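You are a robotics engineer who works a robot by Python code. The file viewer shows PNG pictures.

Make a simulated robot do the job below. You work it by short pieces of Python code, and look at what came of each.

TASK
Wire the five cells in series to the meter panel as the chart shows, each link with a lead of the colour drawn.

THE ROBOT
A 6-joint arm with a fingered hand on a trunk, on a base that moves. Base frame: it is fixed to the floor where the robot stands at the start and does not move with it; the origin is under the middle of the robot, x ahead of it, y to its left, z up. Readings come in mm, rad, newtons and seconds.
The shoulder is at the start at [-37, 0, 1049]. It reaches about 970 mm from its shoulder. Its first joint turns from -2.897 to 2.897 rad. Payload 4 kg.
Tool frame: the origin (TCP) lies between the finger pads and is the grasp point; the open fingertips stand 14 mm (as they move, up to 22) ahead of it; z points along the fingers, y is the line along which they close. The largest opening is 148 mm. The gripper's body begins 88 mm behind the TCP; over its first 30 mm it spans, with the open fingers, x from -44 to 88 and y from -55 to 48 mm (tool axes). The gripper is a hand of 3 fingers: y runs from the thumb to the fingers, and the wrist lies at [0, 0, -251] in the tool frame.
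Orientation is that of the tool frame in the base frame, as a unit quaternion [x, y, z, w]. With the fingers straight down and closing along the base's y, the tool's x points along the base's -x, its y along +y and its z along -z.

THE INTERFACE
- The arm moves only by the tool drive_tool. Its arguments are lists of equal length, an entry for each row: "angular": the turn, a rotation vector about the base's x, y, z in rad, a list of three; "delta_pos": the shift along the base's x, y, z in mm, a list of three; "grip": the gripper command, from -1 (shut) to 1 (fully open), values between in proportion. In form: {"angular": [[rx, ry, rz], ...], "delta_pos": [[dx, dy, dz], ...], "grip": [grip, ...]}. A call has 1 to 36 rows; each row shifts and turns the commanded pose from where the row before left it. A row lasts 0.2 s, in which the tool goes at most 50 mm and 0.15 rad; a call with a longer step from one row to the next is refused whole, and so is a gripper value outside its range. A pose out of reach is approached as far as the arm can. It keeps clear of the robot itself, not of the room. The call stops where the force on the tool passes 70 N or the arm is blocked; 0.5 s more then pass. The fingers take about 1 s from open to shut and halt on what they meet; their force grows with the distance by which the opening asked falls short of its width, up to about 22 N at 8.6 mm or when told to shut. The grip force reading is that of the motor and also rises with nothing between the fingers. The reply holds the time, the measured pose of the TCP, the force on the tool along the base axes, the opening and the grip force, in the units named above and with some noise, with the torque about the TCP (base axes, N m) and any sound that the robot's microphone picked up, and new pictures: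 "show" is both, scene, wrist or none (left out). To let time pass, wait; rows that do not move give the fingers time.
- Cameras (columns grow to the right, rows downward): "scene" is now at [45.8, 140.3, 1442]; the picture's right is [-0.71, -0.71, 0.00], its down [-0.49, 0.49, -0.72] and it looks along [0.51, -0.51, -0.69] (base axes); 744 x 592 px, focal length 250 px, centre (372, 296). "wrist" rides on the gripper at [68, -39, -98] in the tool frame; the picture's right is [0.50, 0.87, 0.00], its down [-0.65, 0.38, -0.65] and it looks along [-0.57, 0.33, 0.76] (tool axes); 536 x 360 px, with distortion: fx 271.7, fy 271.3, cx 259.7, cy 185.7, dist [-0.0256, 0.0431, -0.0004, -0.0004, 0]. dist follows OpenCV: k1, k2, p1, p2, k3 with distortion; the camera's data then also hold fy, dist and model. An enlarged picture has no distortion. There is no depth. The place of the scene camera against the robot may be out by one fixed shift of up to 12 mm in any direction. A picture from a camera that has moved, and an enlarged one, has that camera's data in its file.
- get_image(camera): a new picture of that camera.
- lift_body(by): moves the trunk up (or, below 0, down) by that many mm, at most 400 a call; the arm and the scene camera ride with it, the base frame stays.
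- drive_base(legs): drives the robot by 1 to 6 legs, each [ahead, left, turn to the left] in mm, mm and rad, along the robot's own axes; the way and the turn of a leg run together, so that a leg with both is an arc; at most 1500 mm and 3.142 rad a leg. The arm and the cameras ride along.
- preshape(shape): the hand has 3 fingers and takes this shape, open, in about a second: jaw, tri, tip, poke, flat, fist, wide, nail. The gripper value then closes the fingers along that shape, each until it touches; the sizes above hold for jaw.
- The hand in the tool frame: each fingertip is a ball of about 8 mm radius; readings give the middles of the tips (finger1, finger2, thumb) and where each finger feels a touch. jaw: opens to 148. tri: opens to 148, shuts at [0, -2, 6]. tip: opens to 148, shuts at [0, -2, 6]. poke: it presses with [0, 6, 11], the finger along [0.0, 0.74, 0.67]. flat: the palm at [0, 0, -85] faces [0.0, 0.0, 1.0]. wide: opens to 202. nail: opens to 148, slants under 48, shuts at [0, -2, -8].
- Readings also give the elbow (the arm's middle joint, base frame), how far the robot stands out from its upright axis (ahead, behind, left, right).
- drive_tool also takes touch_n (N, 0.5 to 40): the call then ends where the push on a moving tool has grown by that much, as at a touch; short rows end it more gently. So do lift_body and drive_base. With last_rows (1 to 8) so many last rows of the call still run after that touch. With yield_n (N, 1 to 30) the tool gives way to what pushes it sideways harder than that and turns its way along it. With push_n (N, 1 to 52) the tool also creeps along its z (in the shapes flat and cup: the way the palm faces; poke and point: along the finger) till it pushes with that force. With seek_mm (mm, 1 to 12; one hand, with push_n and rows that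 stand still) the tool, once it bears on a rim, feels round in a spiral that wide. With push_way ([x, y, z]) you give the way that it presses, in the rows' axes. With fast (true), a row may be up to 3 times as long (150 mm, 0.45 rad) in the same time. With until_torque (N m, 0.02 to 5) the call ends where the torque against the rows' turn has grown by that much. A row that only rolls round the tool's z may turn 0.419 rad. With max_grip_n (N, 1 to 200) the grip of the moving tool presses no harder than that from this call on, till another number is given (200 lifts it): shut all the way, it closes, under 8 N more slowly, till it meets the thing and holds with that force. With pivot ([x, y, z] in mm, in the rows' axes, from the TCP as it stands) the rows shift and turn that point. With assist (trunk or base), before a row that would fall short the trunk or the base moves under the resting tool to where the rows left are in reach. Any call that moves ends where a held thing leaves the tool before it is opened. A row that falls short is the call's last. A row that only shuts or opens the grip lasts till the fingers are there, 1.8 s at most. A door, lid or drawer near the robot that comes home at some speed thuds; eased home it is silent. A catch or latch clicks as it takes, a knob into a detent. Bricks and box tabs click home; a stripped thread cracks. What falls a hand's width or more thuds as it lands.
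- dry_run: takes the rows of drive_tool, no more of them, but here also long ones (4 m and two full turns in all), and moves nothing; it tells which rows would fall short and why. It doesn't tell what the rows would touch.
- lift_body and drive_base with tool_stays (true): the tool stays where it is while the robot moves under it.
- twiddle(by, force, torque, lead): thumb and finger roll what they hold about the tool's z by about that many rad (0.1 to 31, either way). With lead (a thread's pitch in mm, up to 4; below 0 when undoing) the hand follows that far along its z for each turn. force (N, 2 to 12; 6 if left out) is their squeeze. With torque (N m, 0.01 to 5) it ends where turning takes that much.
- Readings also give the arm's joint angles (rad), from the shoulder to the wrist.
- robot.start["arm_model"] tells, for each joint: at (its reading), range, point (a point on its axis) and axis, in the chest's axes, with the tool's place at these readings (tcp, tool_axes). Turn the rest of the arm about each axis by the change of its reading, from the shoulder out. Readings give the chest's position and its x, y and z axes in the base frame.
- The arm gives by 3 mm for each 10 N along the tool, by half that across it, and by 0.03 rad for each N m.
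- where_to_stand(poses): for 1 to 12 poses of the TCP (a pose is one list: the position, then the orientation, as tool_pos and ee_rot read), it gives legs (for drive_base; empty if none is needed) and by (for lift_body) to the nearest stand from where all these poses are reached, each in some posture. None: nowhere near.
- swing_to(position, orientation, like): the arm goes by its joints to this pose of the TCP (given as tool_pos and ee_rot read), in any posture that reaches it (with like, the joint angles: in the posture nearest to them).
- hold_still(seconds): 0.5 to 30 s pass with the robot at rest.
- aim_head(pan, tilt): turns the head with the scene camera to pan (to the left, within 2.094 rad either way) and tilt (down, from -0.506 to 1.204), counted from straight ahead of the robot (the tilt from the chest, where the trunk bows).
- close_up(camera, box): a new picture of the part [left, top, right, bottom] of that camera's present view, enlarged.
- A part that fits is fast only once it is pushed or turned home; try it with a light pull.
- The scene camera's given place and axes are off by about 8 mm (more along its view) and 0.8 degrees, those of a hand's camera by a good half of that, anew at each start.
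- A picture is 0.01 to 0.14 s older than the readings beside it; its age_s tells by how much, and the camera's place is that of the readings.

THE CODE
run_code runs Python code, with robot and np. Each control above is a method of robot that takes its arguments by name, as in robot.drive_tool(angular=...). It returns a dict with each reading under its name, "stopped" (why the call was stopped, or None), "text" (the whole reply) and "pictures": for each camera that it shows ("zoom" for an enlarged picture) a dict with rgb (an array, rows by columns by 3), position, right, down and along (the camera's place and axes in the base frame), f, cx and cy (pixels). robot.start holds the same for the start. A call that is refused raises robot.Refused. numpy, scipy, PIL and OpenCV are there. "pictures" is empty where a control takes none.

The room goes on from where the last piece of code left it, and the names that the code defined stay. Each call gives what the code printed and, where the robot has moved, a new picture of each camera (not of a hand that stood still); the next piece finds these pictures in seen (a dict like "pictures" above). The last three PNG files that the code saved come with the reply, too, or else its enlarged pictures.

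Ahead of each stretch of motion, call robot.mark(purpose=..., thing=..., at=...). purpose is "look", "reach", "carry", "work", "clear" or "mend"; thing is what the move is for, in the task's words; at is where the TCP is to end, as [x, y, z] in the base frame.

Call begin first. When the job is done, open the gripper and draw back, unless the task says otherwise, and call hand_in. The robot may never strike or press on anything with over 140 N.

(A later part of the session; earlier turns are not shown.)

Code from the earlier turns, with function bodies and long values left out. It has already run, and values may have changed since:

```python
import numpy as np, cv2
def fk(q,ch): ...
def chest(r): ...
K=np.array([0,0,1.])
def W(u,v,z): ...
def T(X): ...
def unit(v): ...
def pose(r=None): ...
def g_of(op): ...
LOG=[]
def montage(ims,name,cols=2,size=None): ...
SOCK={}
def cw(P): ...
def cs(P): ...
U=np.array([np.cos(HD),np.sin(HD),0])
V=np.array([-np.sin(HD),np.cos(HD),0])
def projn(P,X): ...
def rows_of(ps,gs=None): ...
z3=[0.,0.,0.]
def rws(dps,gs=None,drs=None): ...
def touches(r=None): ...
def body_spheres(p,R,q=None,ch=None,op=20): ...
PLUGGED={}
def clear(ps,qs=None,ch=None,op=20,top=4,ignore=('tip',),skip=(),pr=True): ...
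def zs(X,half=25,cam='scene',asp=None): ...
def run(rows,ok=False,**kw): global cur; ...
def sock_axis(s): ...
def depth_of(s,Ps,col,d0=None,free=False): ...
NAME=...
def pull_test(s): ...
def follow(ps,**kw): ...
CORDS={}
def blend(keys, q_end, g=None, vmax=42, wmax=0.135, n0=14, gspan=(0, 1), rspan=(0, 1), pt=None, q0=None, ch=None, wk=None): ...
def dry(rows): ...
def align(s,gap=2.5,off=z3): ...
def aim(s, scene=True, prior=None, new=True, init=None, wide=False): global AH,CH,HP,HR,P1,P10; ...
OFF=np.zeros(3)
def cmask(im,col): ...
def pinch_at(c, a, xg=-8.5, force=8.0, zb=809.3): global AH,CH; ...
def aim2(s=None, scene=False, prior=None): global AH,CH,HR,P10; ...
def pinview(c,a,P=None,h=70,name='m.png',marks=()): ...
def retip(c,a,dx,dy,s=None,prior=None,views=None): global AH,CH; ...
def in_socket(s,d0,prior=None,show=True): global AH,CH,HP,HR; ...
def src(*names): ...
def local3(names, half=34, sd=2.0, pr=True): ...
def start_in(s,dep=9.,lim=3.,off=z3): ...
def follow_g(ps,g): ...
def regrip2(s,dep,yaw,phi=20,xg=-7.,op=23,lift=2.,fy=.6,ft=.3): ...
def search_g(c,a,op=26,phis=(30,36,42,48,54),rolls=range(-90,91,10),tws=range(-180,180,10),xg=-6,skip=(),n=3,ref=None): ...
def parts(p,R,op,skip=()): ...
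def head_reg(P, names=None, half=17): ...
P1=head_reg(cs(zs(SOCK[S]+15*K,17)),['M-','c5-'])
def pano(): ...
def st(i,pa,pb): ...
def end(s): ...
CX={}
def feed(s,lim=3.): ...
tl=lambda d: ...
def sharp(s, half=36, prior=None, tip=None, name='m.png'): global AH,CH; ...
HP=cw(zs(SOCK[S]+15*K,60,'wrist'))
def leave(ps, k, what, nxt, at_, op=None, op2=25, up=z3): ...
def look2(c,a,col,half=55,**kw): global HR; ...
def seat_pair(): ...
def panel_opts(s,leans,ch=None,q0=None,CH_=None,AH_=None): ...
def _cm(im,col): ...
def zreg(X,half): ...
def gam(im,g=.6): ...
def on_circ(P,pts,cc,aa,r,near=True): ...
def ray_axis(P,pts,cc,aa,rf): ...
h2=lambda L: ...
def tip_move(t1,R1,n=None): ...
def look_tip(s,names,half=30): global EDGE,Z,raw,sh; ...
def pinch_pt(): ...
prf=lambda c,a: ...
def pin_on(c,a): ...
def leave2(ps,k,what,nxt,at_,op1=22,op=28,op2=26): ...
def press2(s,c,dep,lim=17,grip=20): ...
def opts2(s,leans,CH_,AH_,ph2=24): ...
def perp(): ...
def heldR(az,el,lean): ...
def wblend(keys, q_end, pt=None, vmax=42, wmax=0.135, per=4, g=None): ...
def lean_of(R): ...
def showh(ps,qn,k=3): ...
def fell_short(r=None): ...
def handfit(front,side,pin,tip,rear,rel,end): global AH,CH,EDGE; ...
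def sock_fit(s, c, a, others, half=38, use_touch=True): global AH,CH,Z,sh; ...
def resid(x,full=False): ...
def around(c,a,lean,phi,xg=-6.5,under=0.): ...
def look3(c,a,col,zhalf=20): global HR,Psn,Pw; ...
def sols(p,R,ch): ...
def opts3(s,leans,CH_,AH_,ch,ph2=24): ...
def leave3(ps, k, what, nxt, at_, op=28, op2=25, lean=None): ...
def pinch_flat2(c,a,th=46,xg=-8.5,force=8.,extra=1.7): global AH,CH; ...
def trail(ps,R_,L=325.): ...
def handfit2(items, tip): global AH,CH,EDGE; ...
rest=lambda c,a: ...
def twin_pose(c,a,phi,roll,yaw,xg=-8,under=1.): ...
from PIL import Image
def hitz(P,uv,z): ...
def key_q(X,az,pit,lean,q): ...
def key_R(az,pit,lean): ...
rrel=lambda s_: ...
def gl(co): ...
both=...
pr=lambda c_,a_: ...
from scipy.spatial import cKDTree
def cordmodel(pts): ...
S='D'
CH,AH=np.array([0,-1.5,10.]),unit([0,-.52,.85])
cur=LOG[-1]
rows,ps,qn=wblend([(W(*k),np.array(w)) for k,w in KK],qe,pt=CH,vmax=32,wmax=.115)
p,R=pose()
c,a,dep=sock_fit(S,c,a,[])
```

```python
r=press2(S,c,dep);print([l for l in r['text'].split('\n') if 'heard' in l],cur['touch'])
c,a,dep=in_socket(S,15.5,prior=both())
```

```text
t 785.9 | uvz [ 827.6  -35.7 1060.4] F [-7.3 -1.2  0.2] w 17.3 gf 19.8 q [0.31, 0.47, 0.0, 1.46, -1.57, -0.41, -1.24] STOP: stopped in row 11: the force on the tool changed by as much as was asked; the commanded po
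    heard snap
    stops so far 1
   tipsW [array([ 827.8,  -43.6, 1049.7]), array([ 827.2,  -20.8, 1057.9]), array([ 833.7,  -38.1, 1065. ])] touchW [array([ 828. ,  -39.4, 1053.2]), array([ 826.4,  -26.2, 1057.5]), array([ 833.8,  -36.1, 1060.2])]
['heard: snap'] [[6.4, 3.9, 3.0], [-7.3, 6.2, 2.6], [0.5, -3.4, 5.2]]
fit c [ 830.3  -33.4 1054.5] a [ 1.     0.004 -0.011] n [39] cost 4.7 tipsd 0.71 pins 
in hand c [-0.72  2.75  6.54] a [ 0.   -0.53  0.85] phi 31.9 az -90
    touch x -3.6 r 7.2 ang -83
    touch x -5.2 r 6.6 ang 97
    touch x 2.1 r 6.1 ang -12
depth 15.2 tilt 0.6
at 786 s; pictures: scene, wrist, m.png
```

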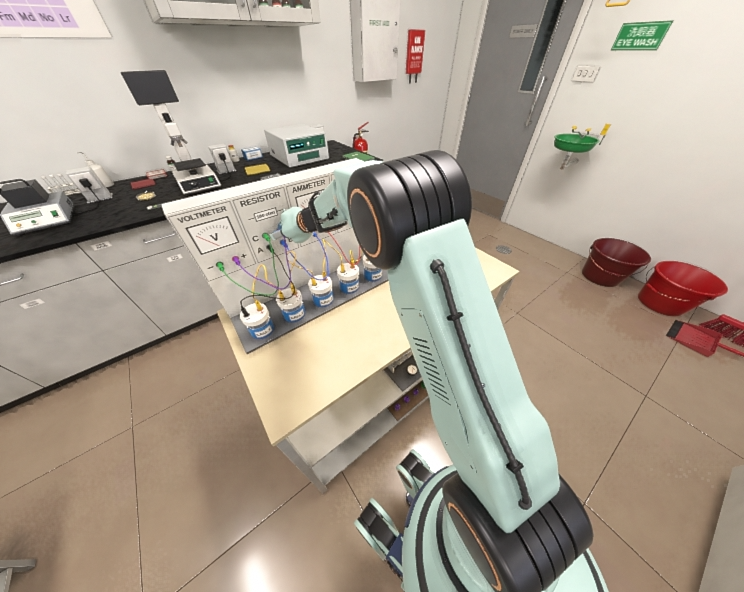

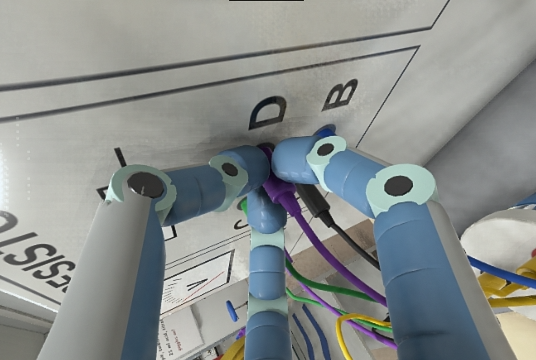

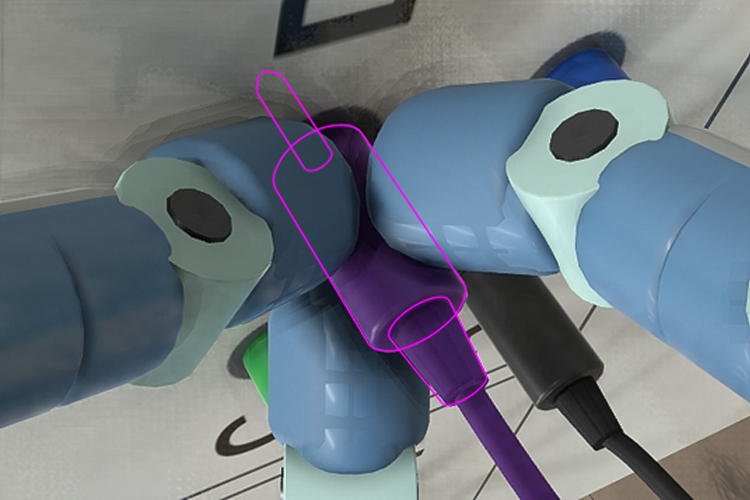

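```python
cur=LOG[-1];pull_test(S)
c,a,dep=in_socket(S,15.5,prior=both(),show=False)
PLUGGED[S]='p'
Zs=zs(W(760,30,990),62);Image.fromarray(cv2.resize(Zs['rgb'],None,fx=1.5,fy=1.5,interpolation=cv2.INTER_CUBIC)).save('s.png')
cur=LOG[-1];ch=chest(cur);p0,R0=pose();print(T(R0[:,2]).round(2))
```

```text
t 786.6 | uvz [ 827.3  -35.7 1059.9] F [-3.5 -0.9  2.3] w 17.7 gf 19.9 q [0.32, 0.47, 0.0, 1.47, -1.56, -0.41, -1.25] 
    stops so far 1
t 788.0 | uvz [ 825.3  -36.  1059.4] F [ 1.3 -0.6  1.9] w 17.7 gf 20.4 q [0.31, 0.47, 0.0, 1.48, -1.54, -0.41, -1.27] 
    stops so far 1
moved by pull 2.0 pull 1.3
fit c [ 830.4  -33.2 1054.2] a [ 1.    -0.006  0.009] n [39] cost 4.7 tipsd 0.75 pins 
in hand c [-1.    1.59  7.21] a [ 0.   -0.55  0.84] phi 33.1 az -90
    touch x -5.0 r 6.6 ang -88
    touch x -5.7 r 6.0 ang 91
    touch x 2.3 r 6.9 ang -6
depth 15.3 tilt 0.8
[ 0.8  0.2 -0.5]
at 788 s; pictures: scene, wrist, s.png
```

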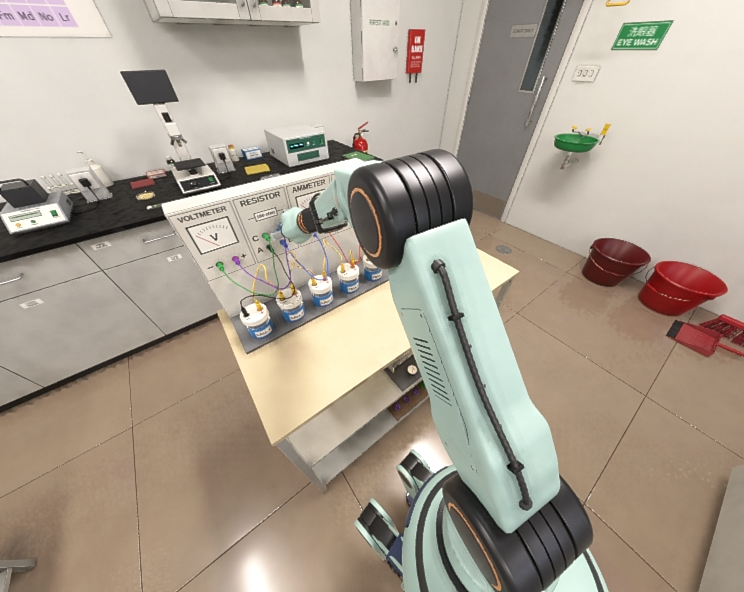

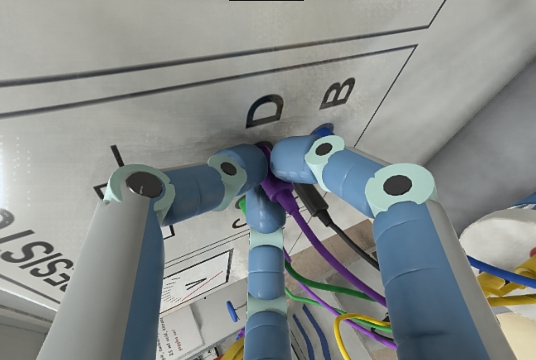

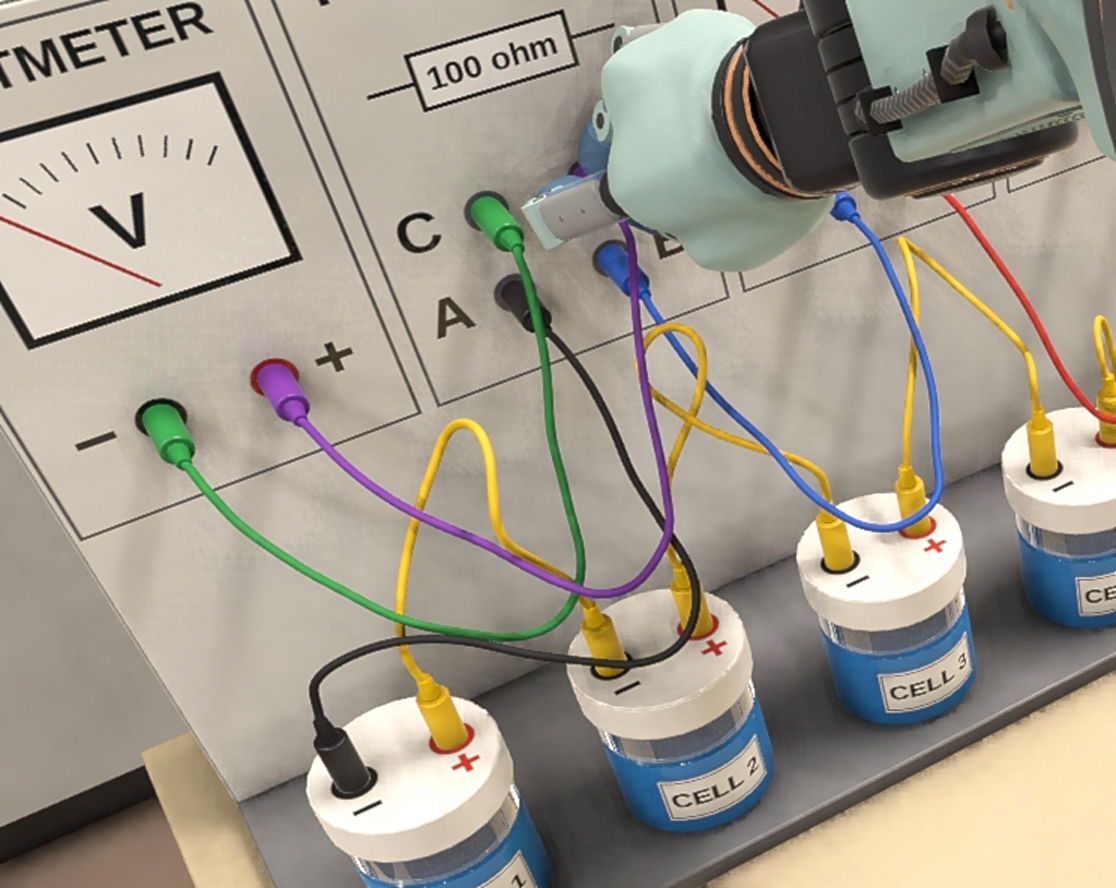

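```python
Xp=cordmodel([(808,112,1014),(765,95,1003),(725,50,985),(705,0,985),(722,-28,1015),(770,-33,1045),(808,-33,1054)])
CX['p']=np.array([W(*x) for x in Xp]);CORDS['p']=cKDTree(CX['p'])
head=np.array(Zs['position'])
def occl(q):
    p,R=fk(q,ch)[:2];X,r_,n_=body_spheres(p,R,q,ch,148);out={}
    for k,x in list(SOCK.items())+[('chartL',W(740,-400,950)),('chartR',W(740,-660,950))]:
        d=unit(x-head);t=np.clip((X-head)@d,0,np.linalg.norm(x-head));out[k]=round(float((np.linalg.norm(X-head-np.outer(t,d),axis=1)-r_).min()))
    return sorted(out.items(),key=lambda kv:kv[1])[:4]
q0=np.array(cur['joint angles'])
for q1,q2,q4 in[(.8,.1,1.85),(.9,.1,1.85),(1.0,.1,1.85),(.9,.0,2.),(1.,0,2.)]:
    q=q0.copy();q[[0,1,3]]=q1,q2,q4;print(q1,q2,q4,T(fk(q,ch)[0]).round(0),occl(q),clear([fk(q,ch)[:2]],[q],ch,op=148,pr=False,top=2))
```

```text
len 309
0.8 0.1 1.85 [ 632. -305. 1149.] [('chartR', -31), ('IN', 19), ('chartL', 38), ('OUT', 47)] [('cord r1', (137, 'tip', 0)), ('cord r2', (169, 'tip', 0))]
0.9 0.1 1.85 [ 599. -358. 1156.] [('chartR', -5), ('chartL', 44), ('c5+', 55), ('c5-', 61)] [('cord r1', (167, 'tip', 0)), ('cord r2', (186, 'tip', 0))]
1.0 0.1 1.85 [ 561. -408. 1164.] [('chartR', 19), ('chartL', 51), ('c5+', 62), ('c5-', 68)] [('cord r1', (181, 'tip', 0)), ('cord r2', (219, 'tip', 0))]
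0.9 0.0 2.0 [ 562. -326. 1140.] [('chartR', -18), ('chartL', 39), ('c5+', 49), ('c5-', 54)] [('cord r1', (196, 'tip', 0)), ('cord r2', (202, 'tip', 0))]
1.0 0 2.0 [ 528. -373. 1147.] [('chartR', 1), ('chartL', 45), ('c5+', 53), ('c5-', 57)] [('cord r1', (201, 'tip', 0)), ('cord r2', (226, 'tip', 0))]
at 788 s; pictures: none, as the robot has not moved
```

```python
cur=LOG[-1]
qe=q0.copy();qe[[0,1,3]]=.95,.1,1.85
keys=[W(806,-42,1072),W(770,-54,1098),W(715,-110,1135),W(650,-250,1158)]
rows,ps,qn=blend(keys,qe)
for i,((p,R),q) in enumerate(zip(ps,qn)): print(i,T(p).round(0),clear([(p,R)],[q],ch,op=28 if i<5 else 148,pr=False,top=2,skip=('D',)))
assert dry(rows_of([pose()]+ps[1:]))
robot.mark(purpose='clear',thing='purple plug in D',at=[float(x) for x in ps[-1][0]])
run(rws([z3],[g_of(max(21.5,cur['grip_width']+4))]),ok=True);touches()
assert cur['gripper_force']<1
p,R=pose();seq=[(p,R),(p-1.5*U,R),(p-4.5*U,R)]+ps[1:];n_=len(seq)-1
gs=[g_of(28)]*6+list(np.linspace(g_of(28),1,n_-6+1)[1:])
run(rows_of(seq,gs),ok=True);print(fell_short())
```

```text
0 [ 825.  -36. 1059.] [('panel', (-7, 'tip', 0)), ('plug C', (5, 'fin', 0))]
1 [ 815.  -40. 1066.] [('panel', (3, 'tip', 0)), ('cord p', (10, 'tip', 0))]
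2 [ 789.  -48. 1084.] [('cord p', (20, 'tip', 0)), ('panel', (29, 'tip', 0))]
3 [ 761.  -60. 1105.] [('cord p', (47, 'tip', 0)), ('panel', (57, 'tip', 0))]
4 [ 737.  -82. 1122.] [('cord p', (75, 'tip', 0)), ('panel', (82, 'tip', 0))]
5 [ 715. -110. 1135.] [('panel', (77, 'tip', 0)), ('cord p', (91, 'tip', 0))]
6 [ 697. -142. 1144.] [('panel', (98, 'tip', 0)), ('cord p', (107, 'tip', 0))]
7 [ 682. -175. 1150.] [('panel', (117, 'tip', 0)), ('cord p', (128, 'tip', 0))]
8 [ 668. -210. 1155.] [('panel', (134, 'tip', 0)), ('cord r2', (144, 'tip', 0))]
9 [ 653. -244. 1158.] [('cord r1', (144, 'tip', 0)), ('panel', (151, 'tip', 0))]
10 [ 636. -278. 1159.] [('cord r1', (145, 'tip', 0)), ('panel', (170, 'tip', 0))]
11 [ 619. -311. 1159.] [('cord r1', (153, 'tip', 0)), ('cord r2', (185, 'tip', 0))]
12 [ 602. -344. 1160.] [('cord r1', (166, 'tip', 0)), ('cord r2', (188, 'tip', 0))]
13 [ 587. -372. 1160.] [('cord r1', (179, 'tip', 0)), ('cord r2', (196, 'tip', 0))]
14 [ 581. -384. 1160.] [('cord r1', (176, 'tip', 0)), ('cord r2', (200, 'tip', 0))]
dry: every row is in reach
t 789.1 | uvz [ 825.1  -36.1 1059.7] F [0.3 0.  1.4] w 20.7 gf 0.0 q [0.31, 0.46, 0.0, 1.48, -1.54, -0.41, -1.27] 
    stops so far 1
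   tipsW [array([ 826.5,  -44.1, 1048.1]), array([ 824.3,  -19.4, 1057. ]), array([ 834.4,  -40.2, 1066.4])] touchW [array([ 826.3,  -38.9, 1051.4]), array([ 824.3,  -27.2, 1057. ]), array([ 832.2,  -36.8, 1061.6])]
t 792.7 | uvz [ 581.5 -382.5 1159.9] F [-0.6 -0.7 -0.8] w 145.2 gf 0.0 q [0.95, 0.1, 0.0, 1.84, -1.58, -0.41, -1.23] 
    stops so far 1
False
at 793 s; pictures: scene, wrist
```

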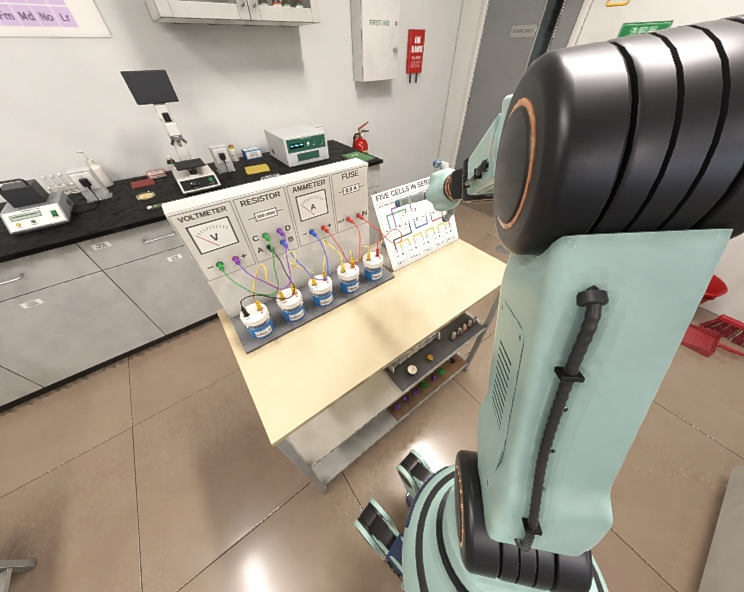

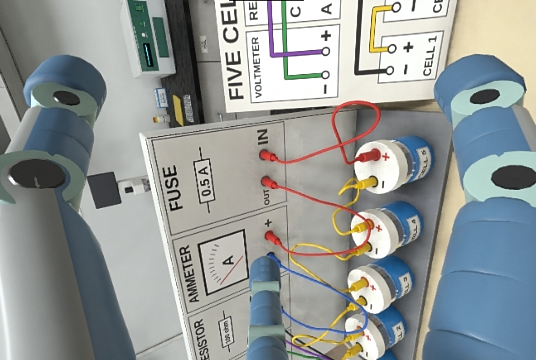

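```python
robot.get_image(camera='scene')
for nm,box in(('a.png',[200,215,330,318+22]),('b.png',[290,195,415,300]),('c.png',[368,168,468,272])):
    Q=robot.close_up(camera='scene',box=box)['pictures']['zoom'];Image.fromarray(cv2.resize(Q['rgb'],None,fx=1.6,fy=1.6,interpolation=cv2.INTER_CUBIC)).save(nm)
```

```text
at 793 s; pictures: a.png, b.png, c.png
```

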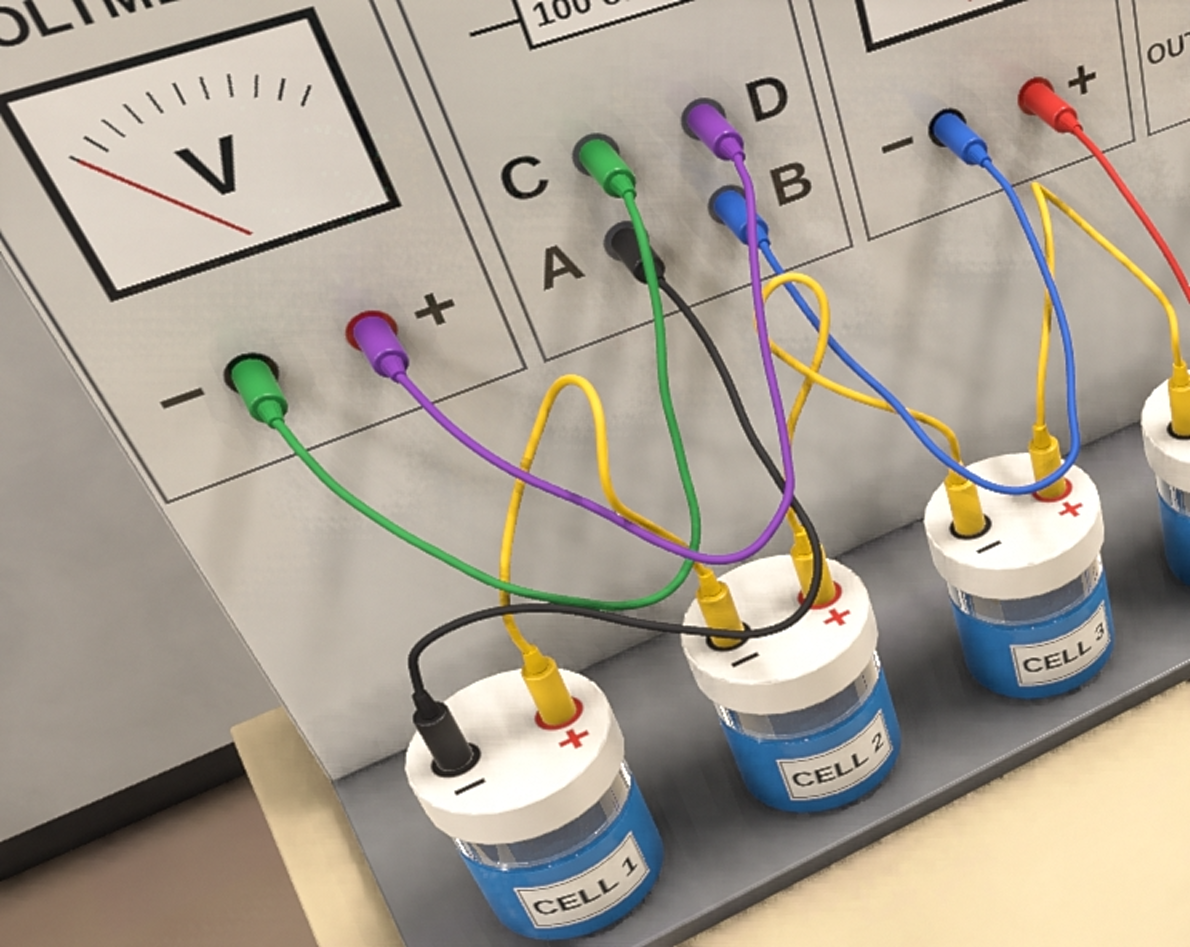

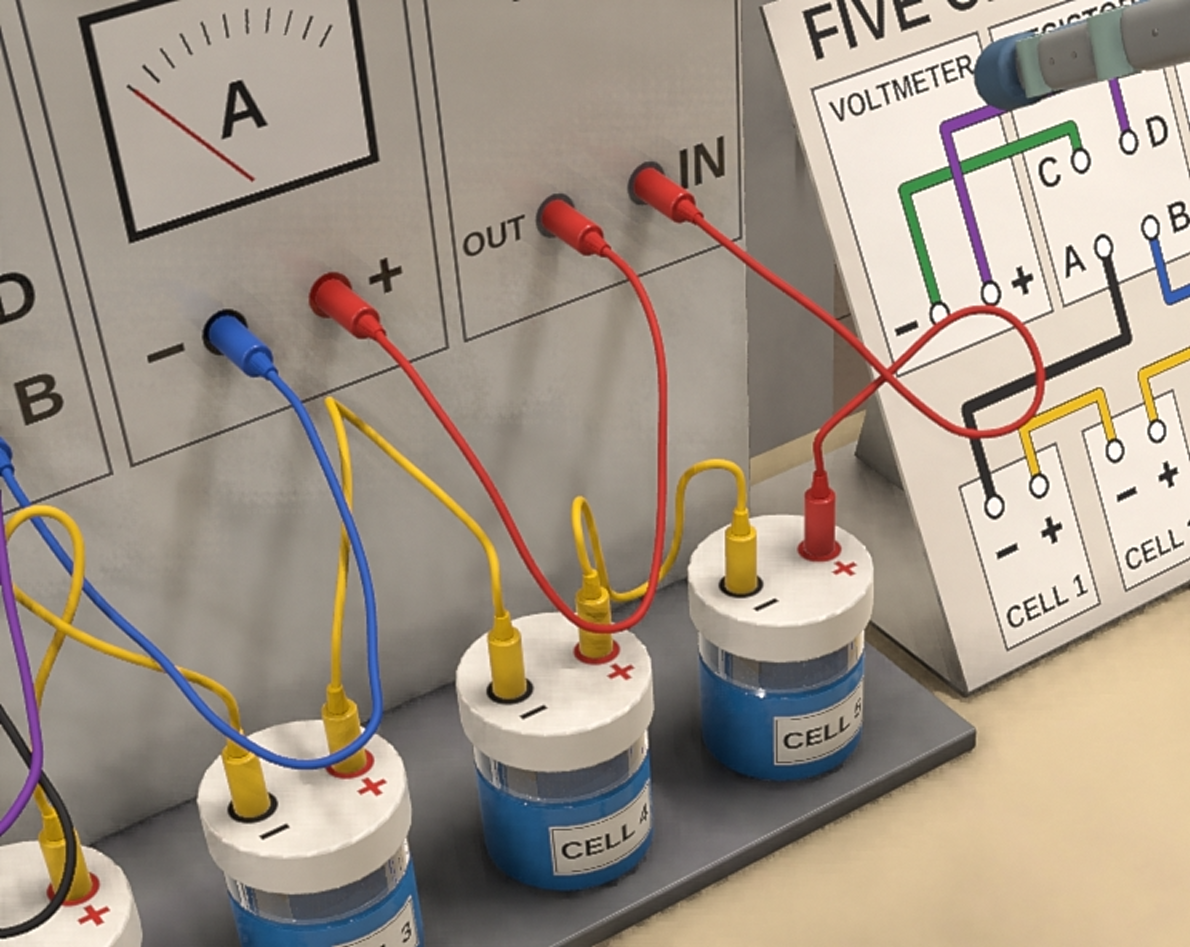

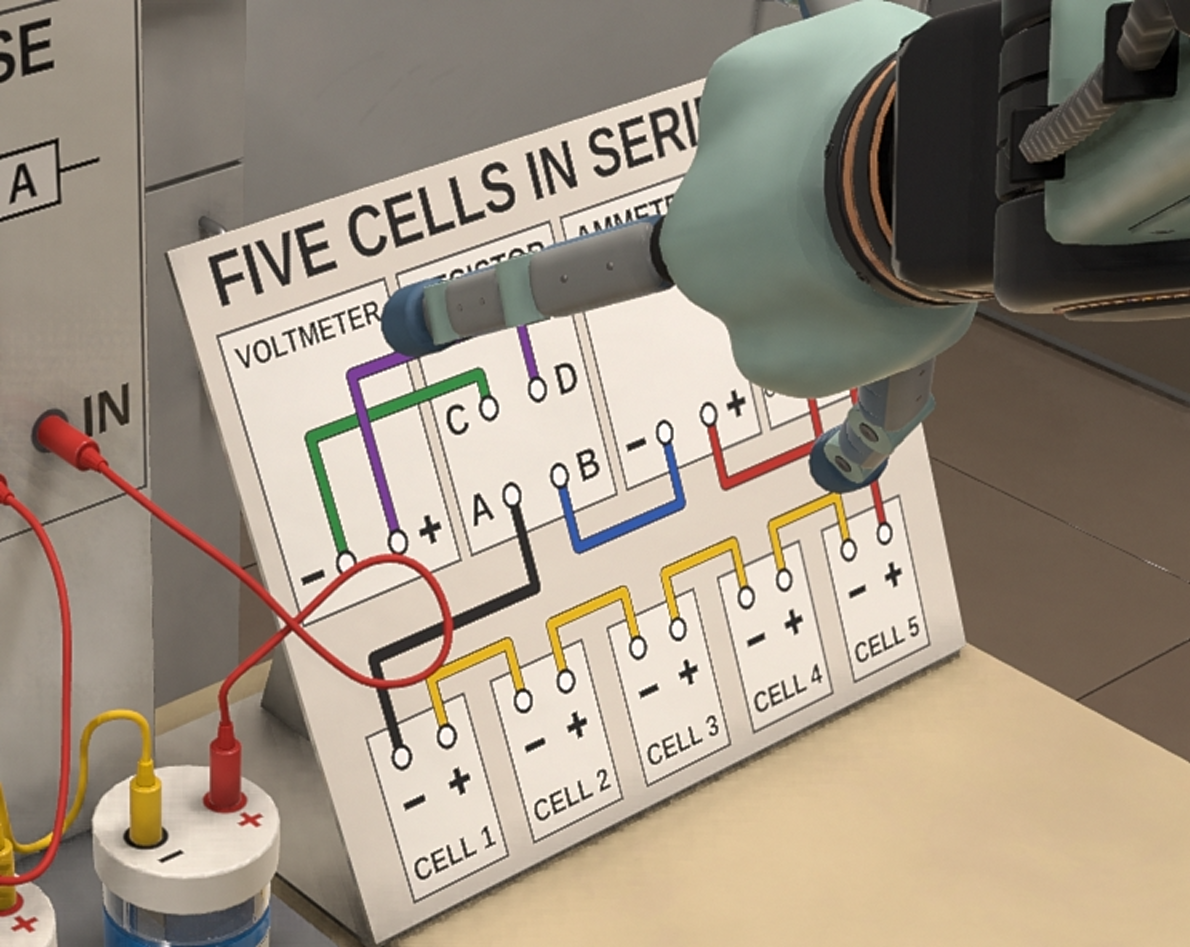

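```python
import io,contextlib
ims=[];D_={}
order=['V-','V+','C','D','A','B','M-','M+','OUT','IN']+[f'c{i}{s_}' for i in range(1,6) for s_ in'-+']
for s_ in order:
    ax=sock_axis(s_);Q=cs(zs(SOCK[s_]-12*ax,14));buf=io.StringIO()
    try:
        with contextlib.redirect_stdout(buf): c_,a_,d_=depth_of(s_,[Q],PLUGGED[s_])
        print(s_,buf.getvalue().strip().split('\n')[-1])
    except Exception as e: print(s_,'fit failed',e)
    q=projn(Q,SOCK[s_]-8*ax)[0].astype(int);hw=130;x=int(np.clip(q[0]-hw,0,744-2*hw));y=int(np.clip(q[1]-hw,0,592-2*hw))
    im=cv2.resize(Q['rgb'][y:y+2*hw,x:x+2*hw],(300,300),interpolation=cv2.INTER_CUBIC);cv2.putText(im,s_,(4,22),0,.7,(255,0,255),2);ims.append(im)
montage(ims[:10],'a.png',5);montage(ims[10:],'b.png',5)
```

```text
V- depth 16.7 (scan 16.2) tilt 0.6
V+ depth 16.8 (scan 15.2) tilt 0.4
C depth 16.6 (scan 15.2) tilt 0.6
D depth 17.1 (scan 15.5) tilt 1.0
A depth 16.0 (scan 14.5) tilt 0.3
B depth 17.0 (scan 15.5) tilt 0.2
M- depth 17.0 (scan 16.5) tilt 1.0
M+ depth 15.3 (scan 14.2) tilt 0.1
OUT depth 16.8 (scan 15.8) tilt 1.2
IN depth 16.3 (scan 15.2) tilt 1.6
c1- depth 15.2 (scan 14.8) tilt 0.5
c1+ depth 16.0 (scan 15.5) tilt 0.5
c2- depth 16.6 (scan 15.8) tilt 0.3
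c2+ depth 16.2 (scan 16.5) tilt 0.6
c3- depth 16.1 (scan 16.5) tilt 0.5
c3+ depth 15.7 (scan 15.8) tilt 0.8
c4- depth 16.0 (scan 15.5) tilt 0.5
c4+ depth 15.0 (scan 15.0) tilt 0.1
c5- depth 16.6 (scan 16.0) tilt 0.8
c5+ depth 15.2 (scan 14.2) tilt 0.4
at 793 s; pictures: a.png, b.png
```

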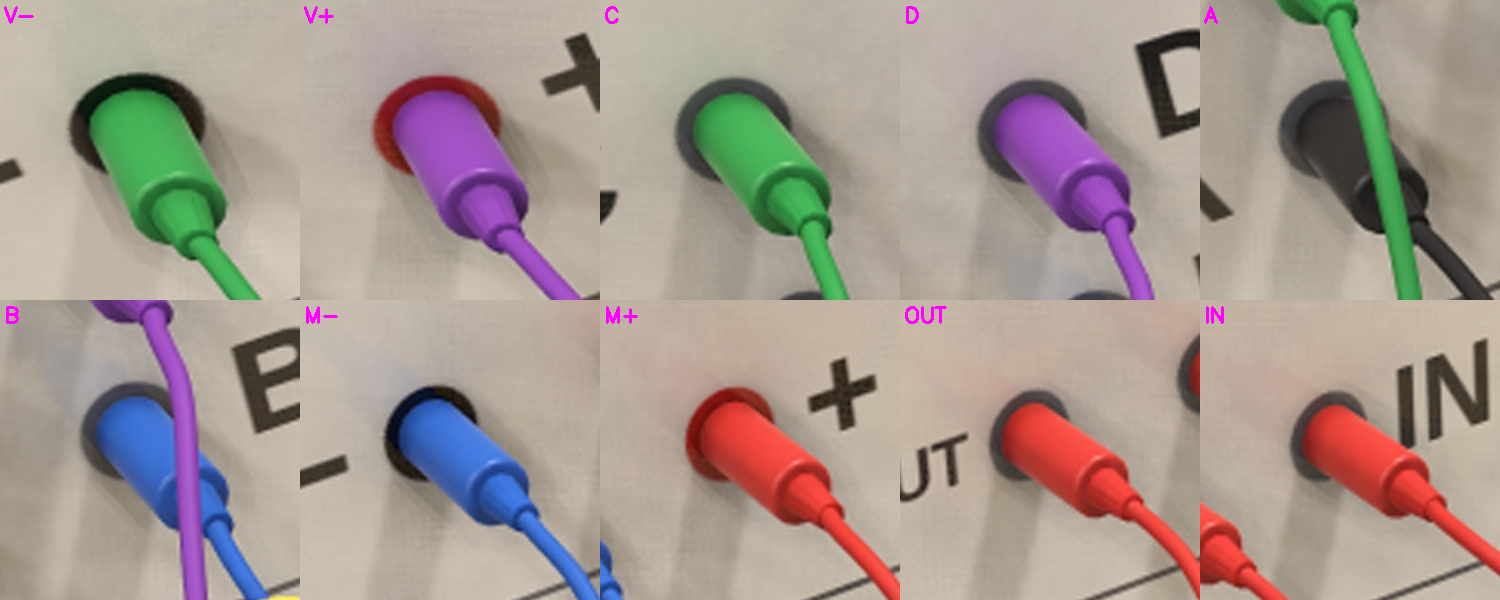

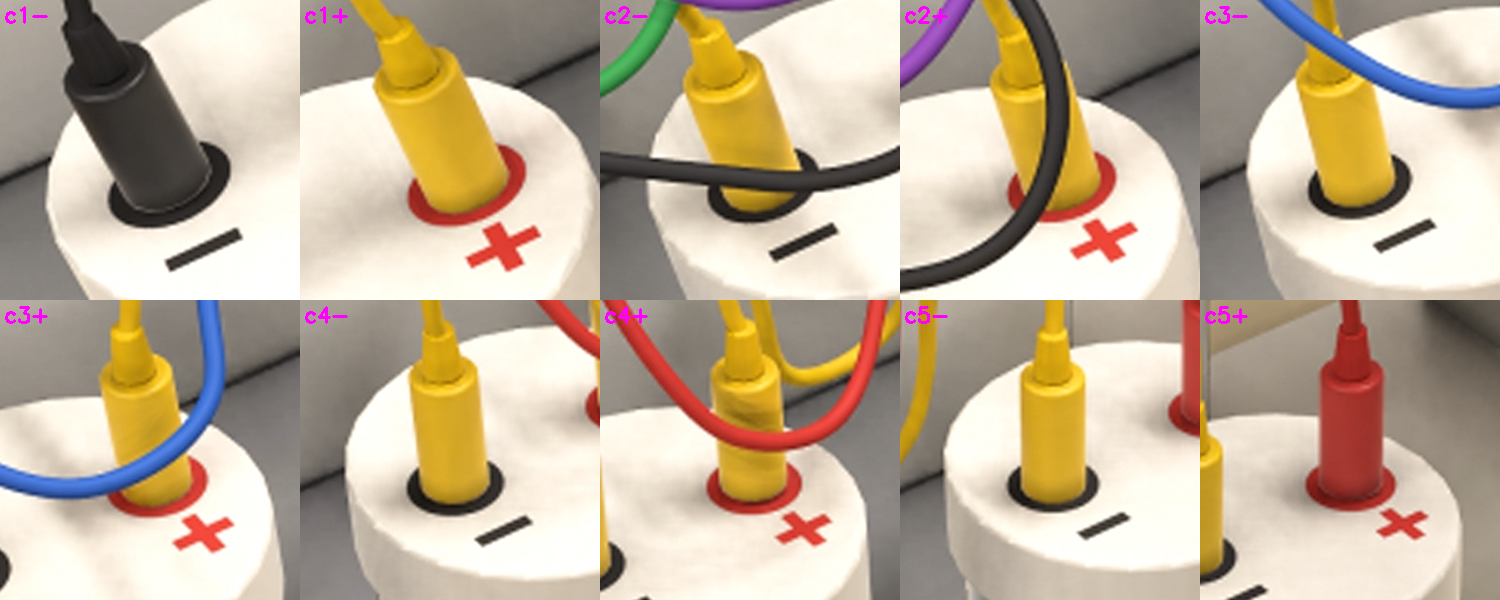

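```python
robot.get_image(camera='wrist');ims=[]
for X,hf in[(W(844.5,-156,1095),36),(W(729,-304,912),34),(W(729,-194,912),30),(W(835,-250,1014),62)]:
    ims.append(zs(X,hf,'wrist')['rgb'])
montage(ims,'a.png',2)
# the ammeter's face laid flat on the panel's plane, from both cameras
vv,zz=np.meshgrid(np.linspace(-95,-220,500),np.linspace(1165,1040,500));G=844.5*U+vv[...,None]*V+zz[...,None]*K;out=[]
for Q in(cs(zs(W(844.5,-156,1100),24)),cw(zs(W(844.5,-156,1100),48,'wrist'))):
    q=projn(Q,G.reshape(-1,3)).reshape(500,500,2).astype(np.float32);out.append(cv2.remap(Q['rgb'],q[...,0],q[...,1],cv2.INTER_CUBIC))
montage(out,'b.png',2)
```

```text
at 793 s; pictures: a.png, b.png
```

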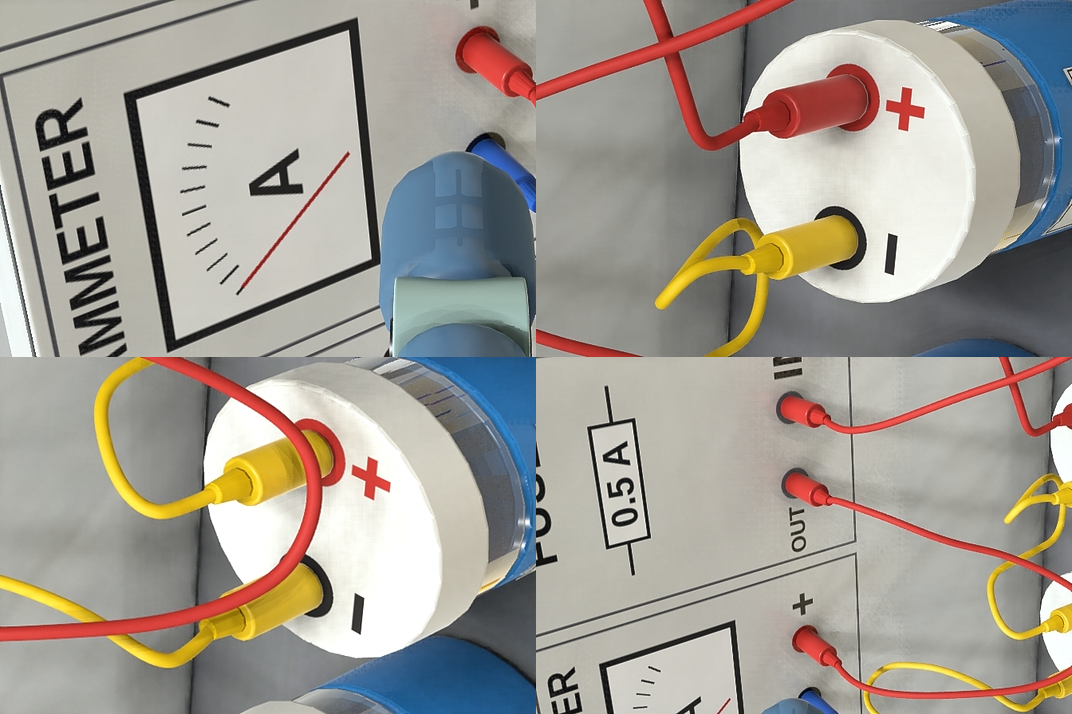

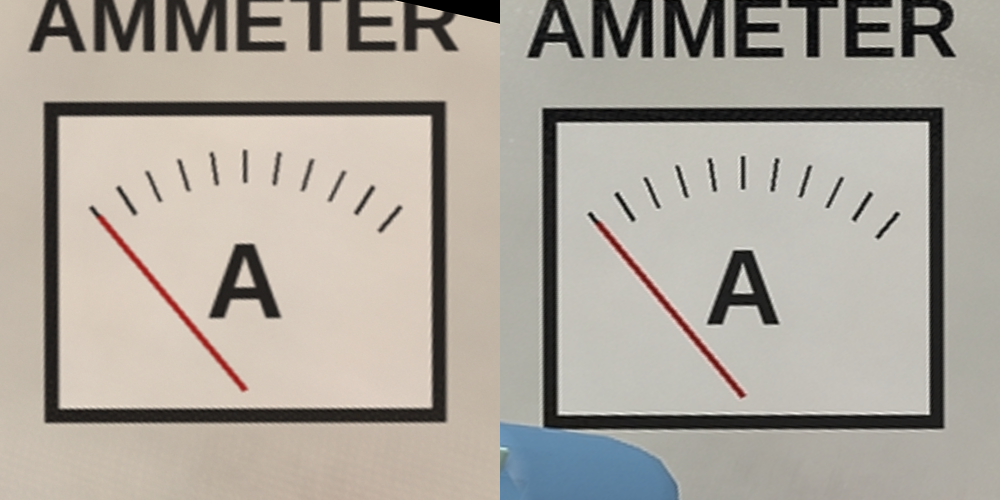

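Request:
hand_in()

```text
Handed in.
```

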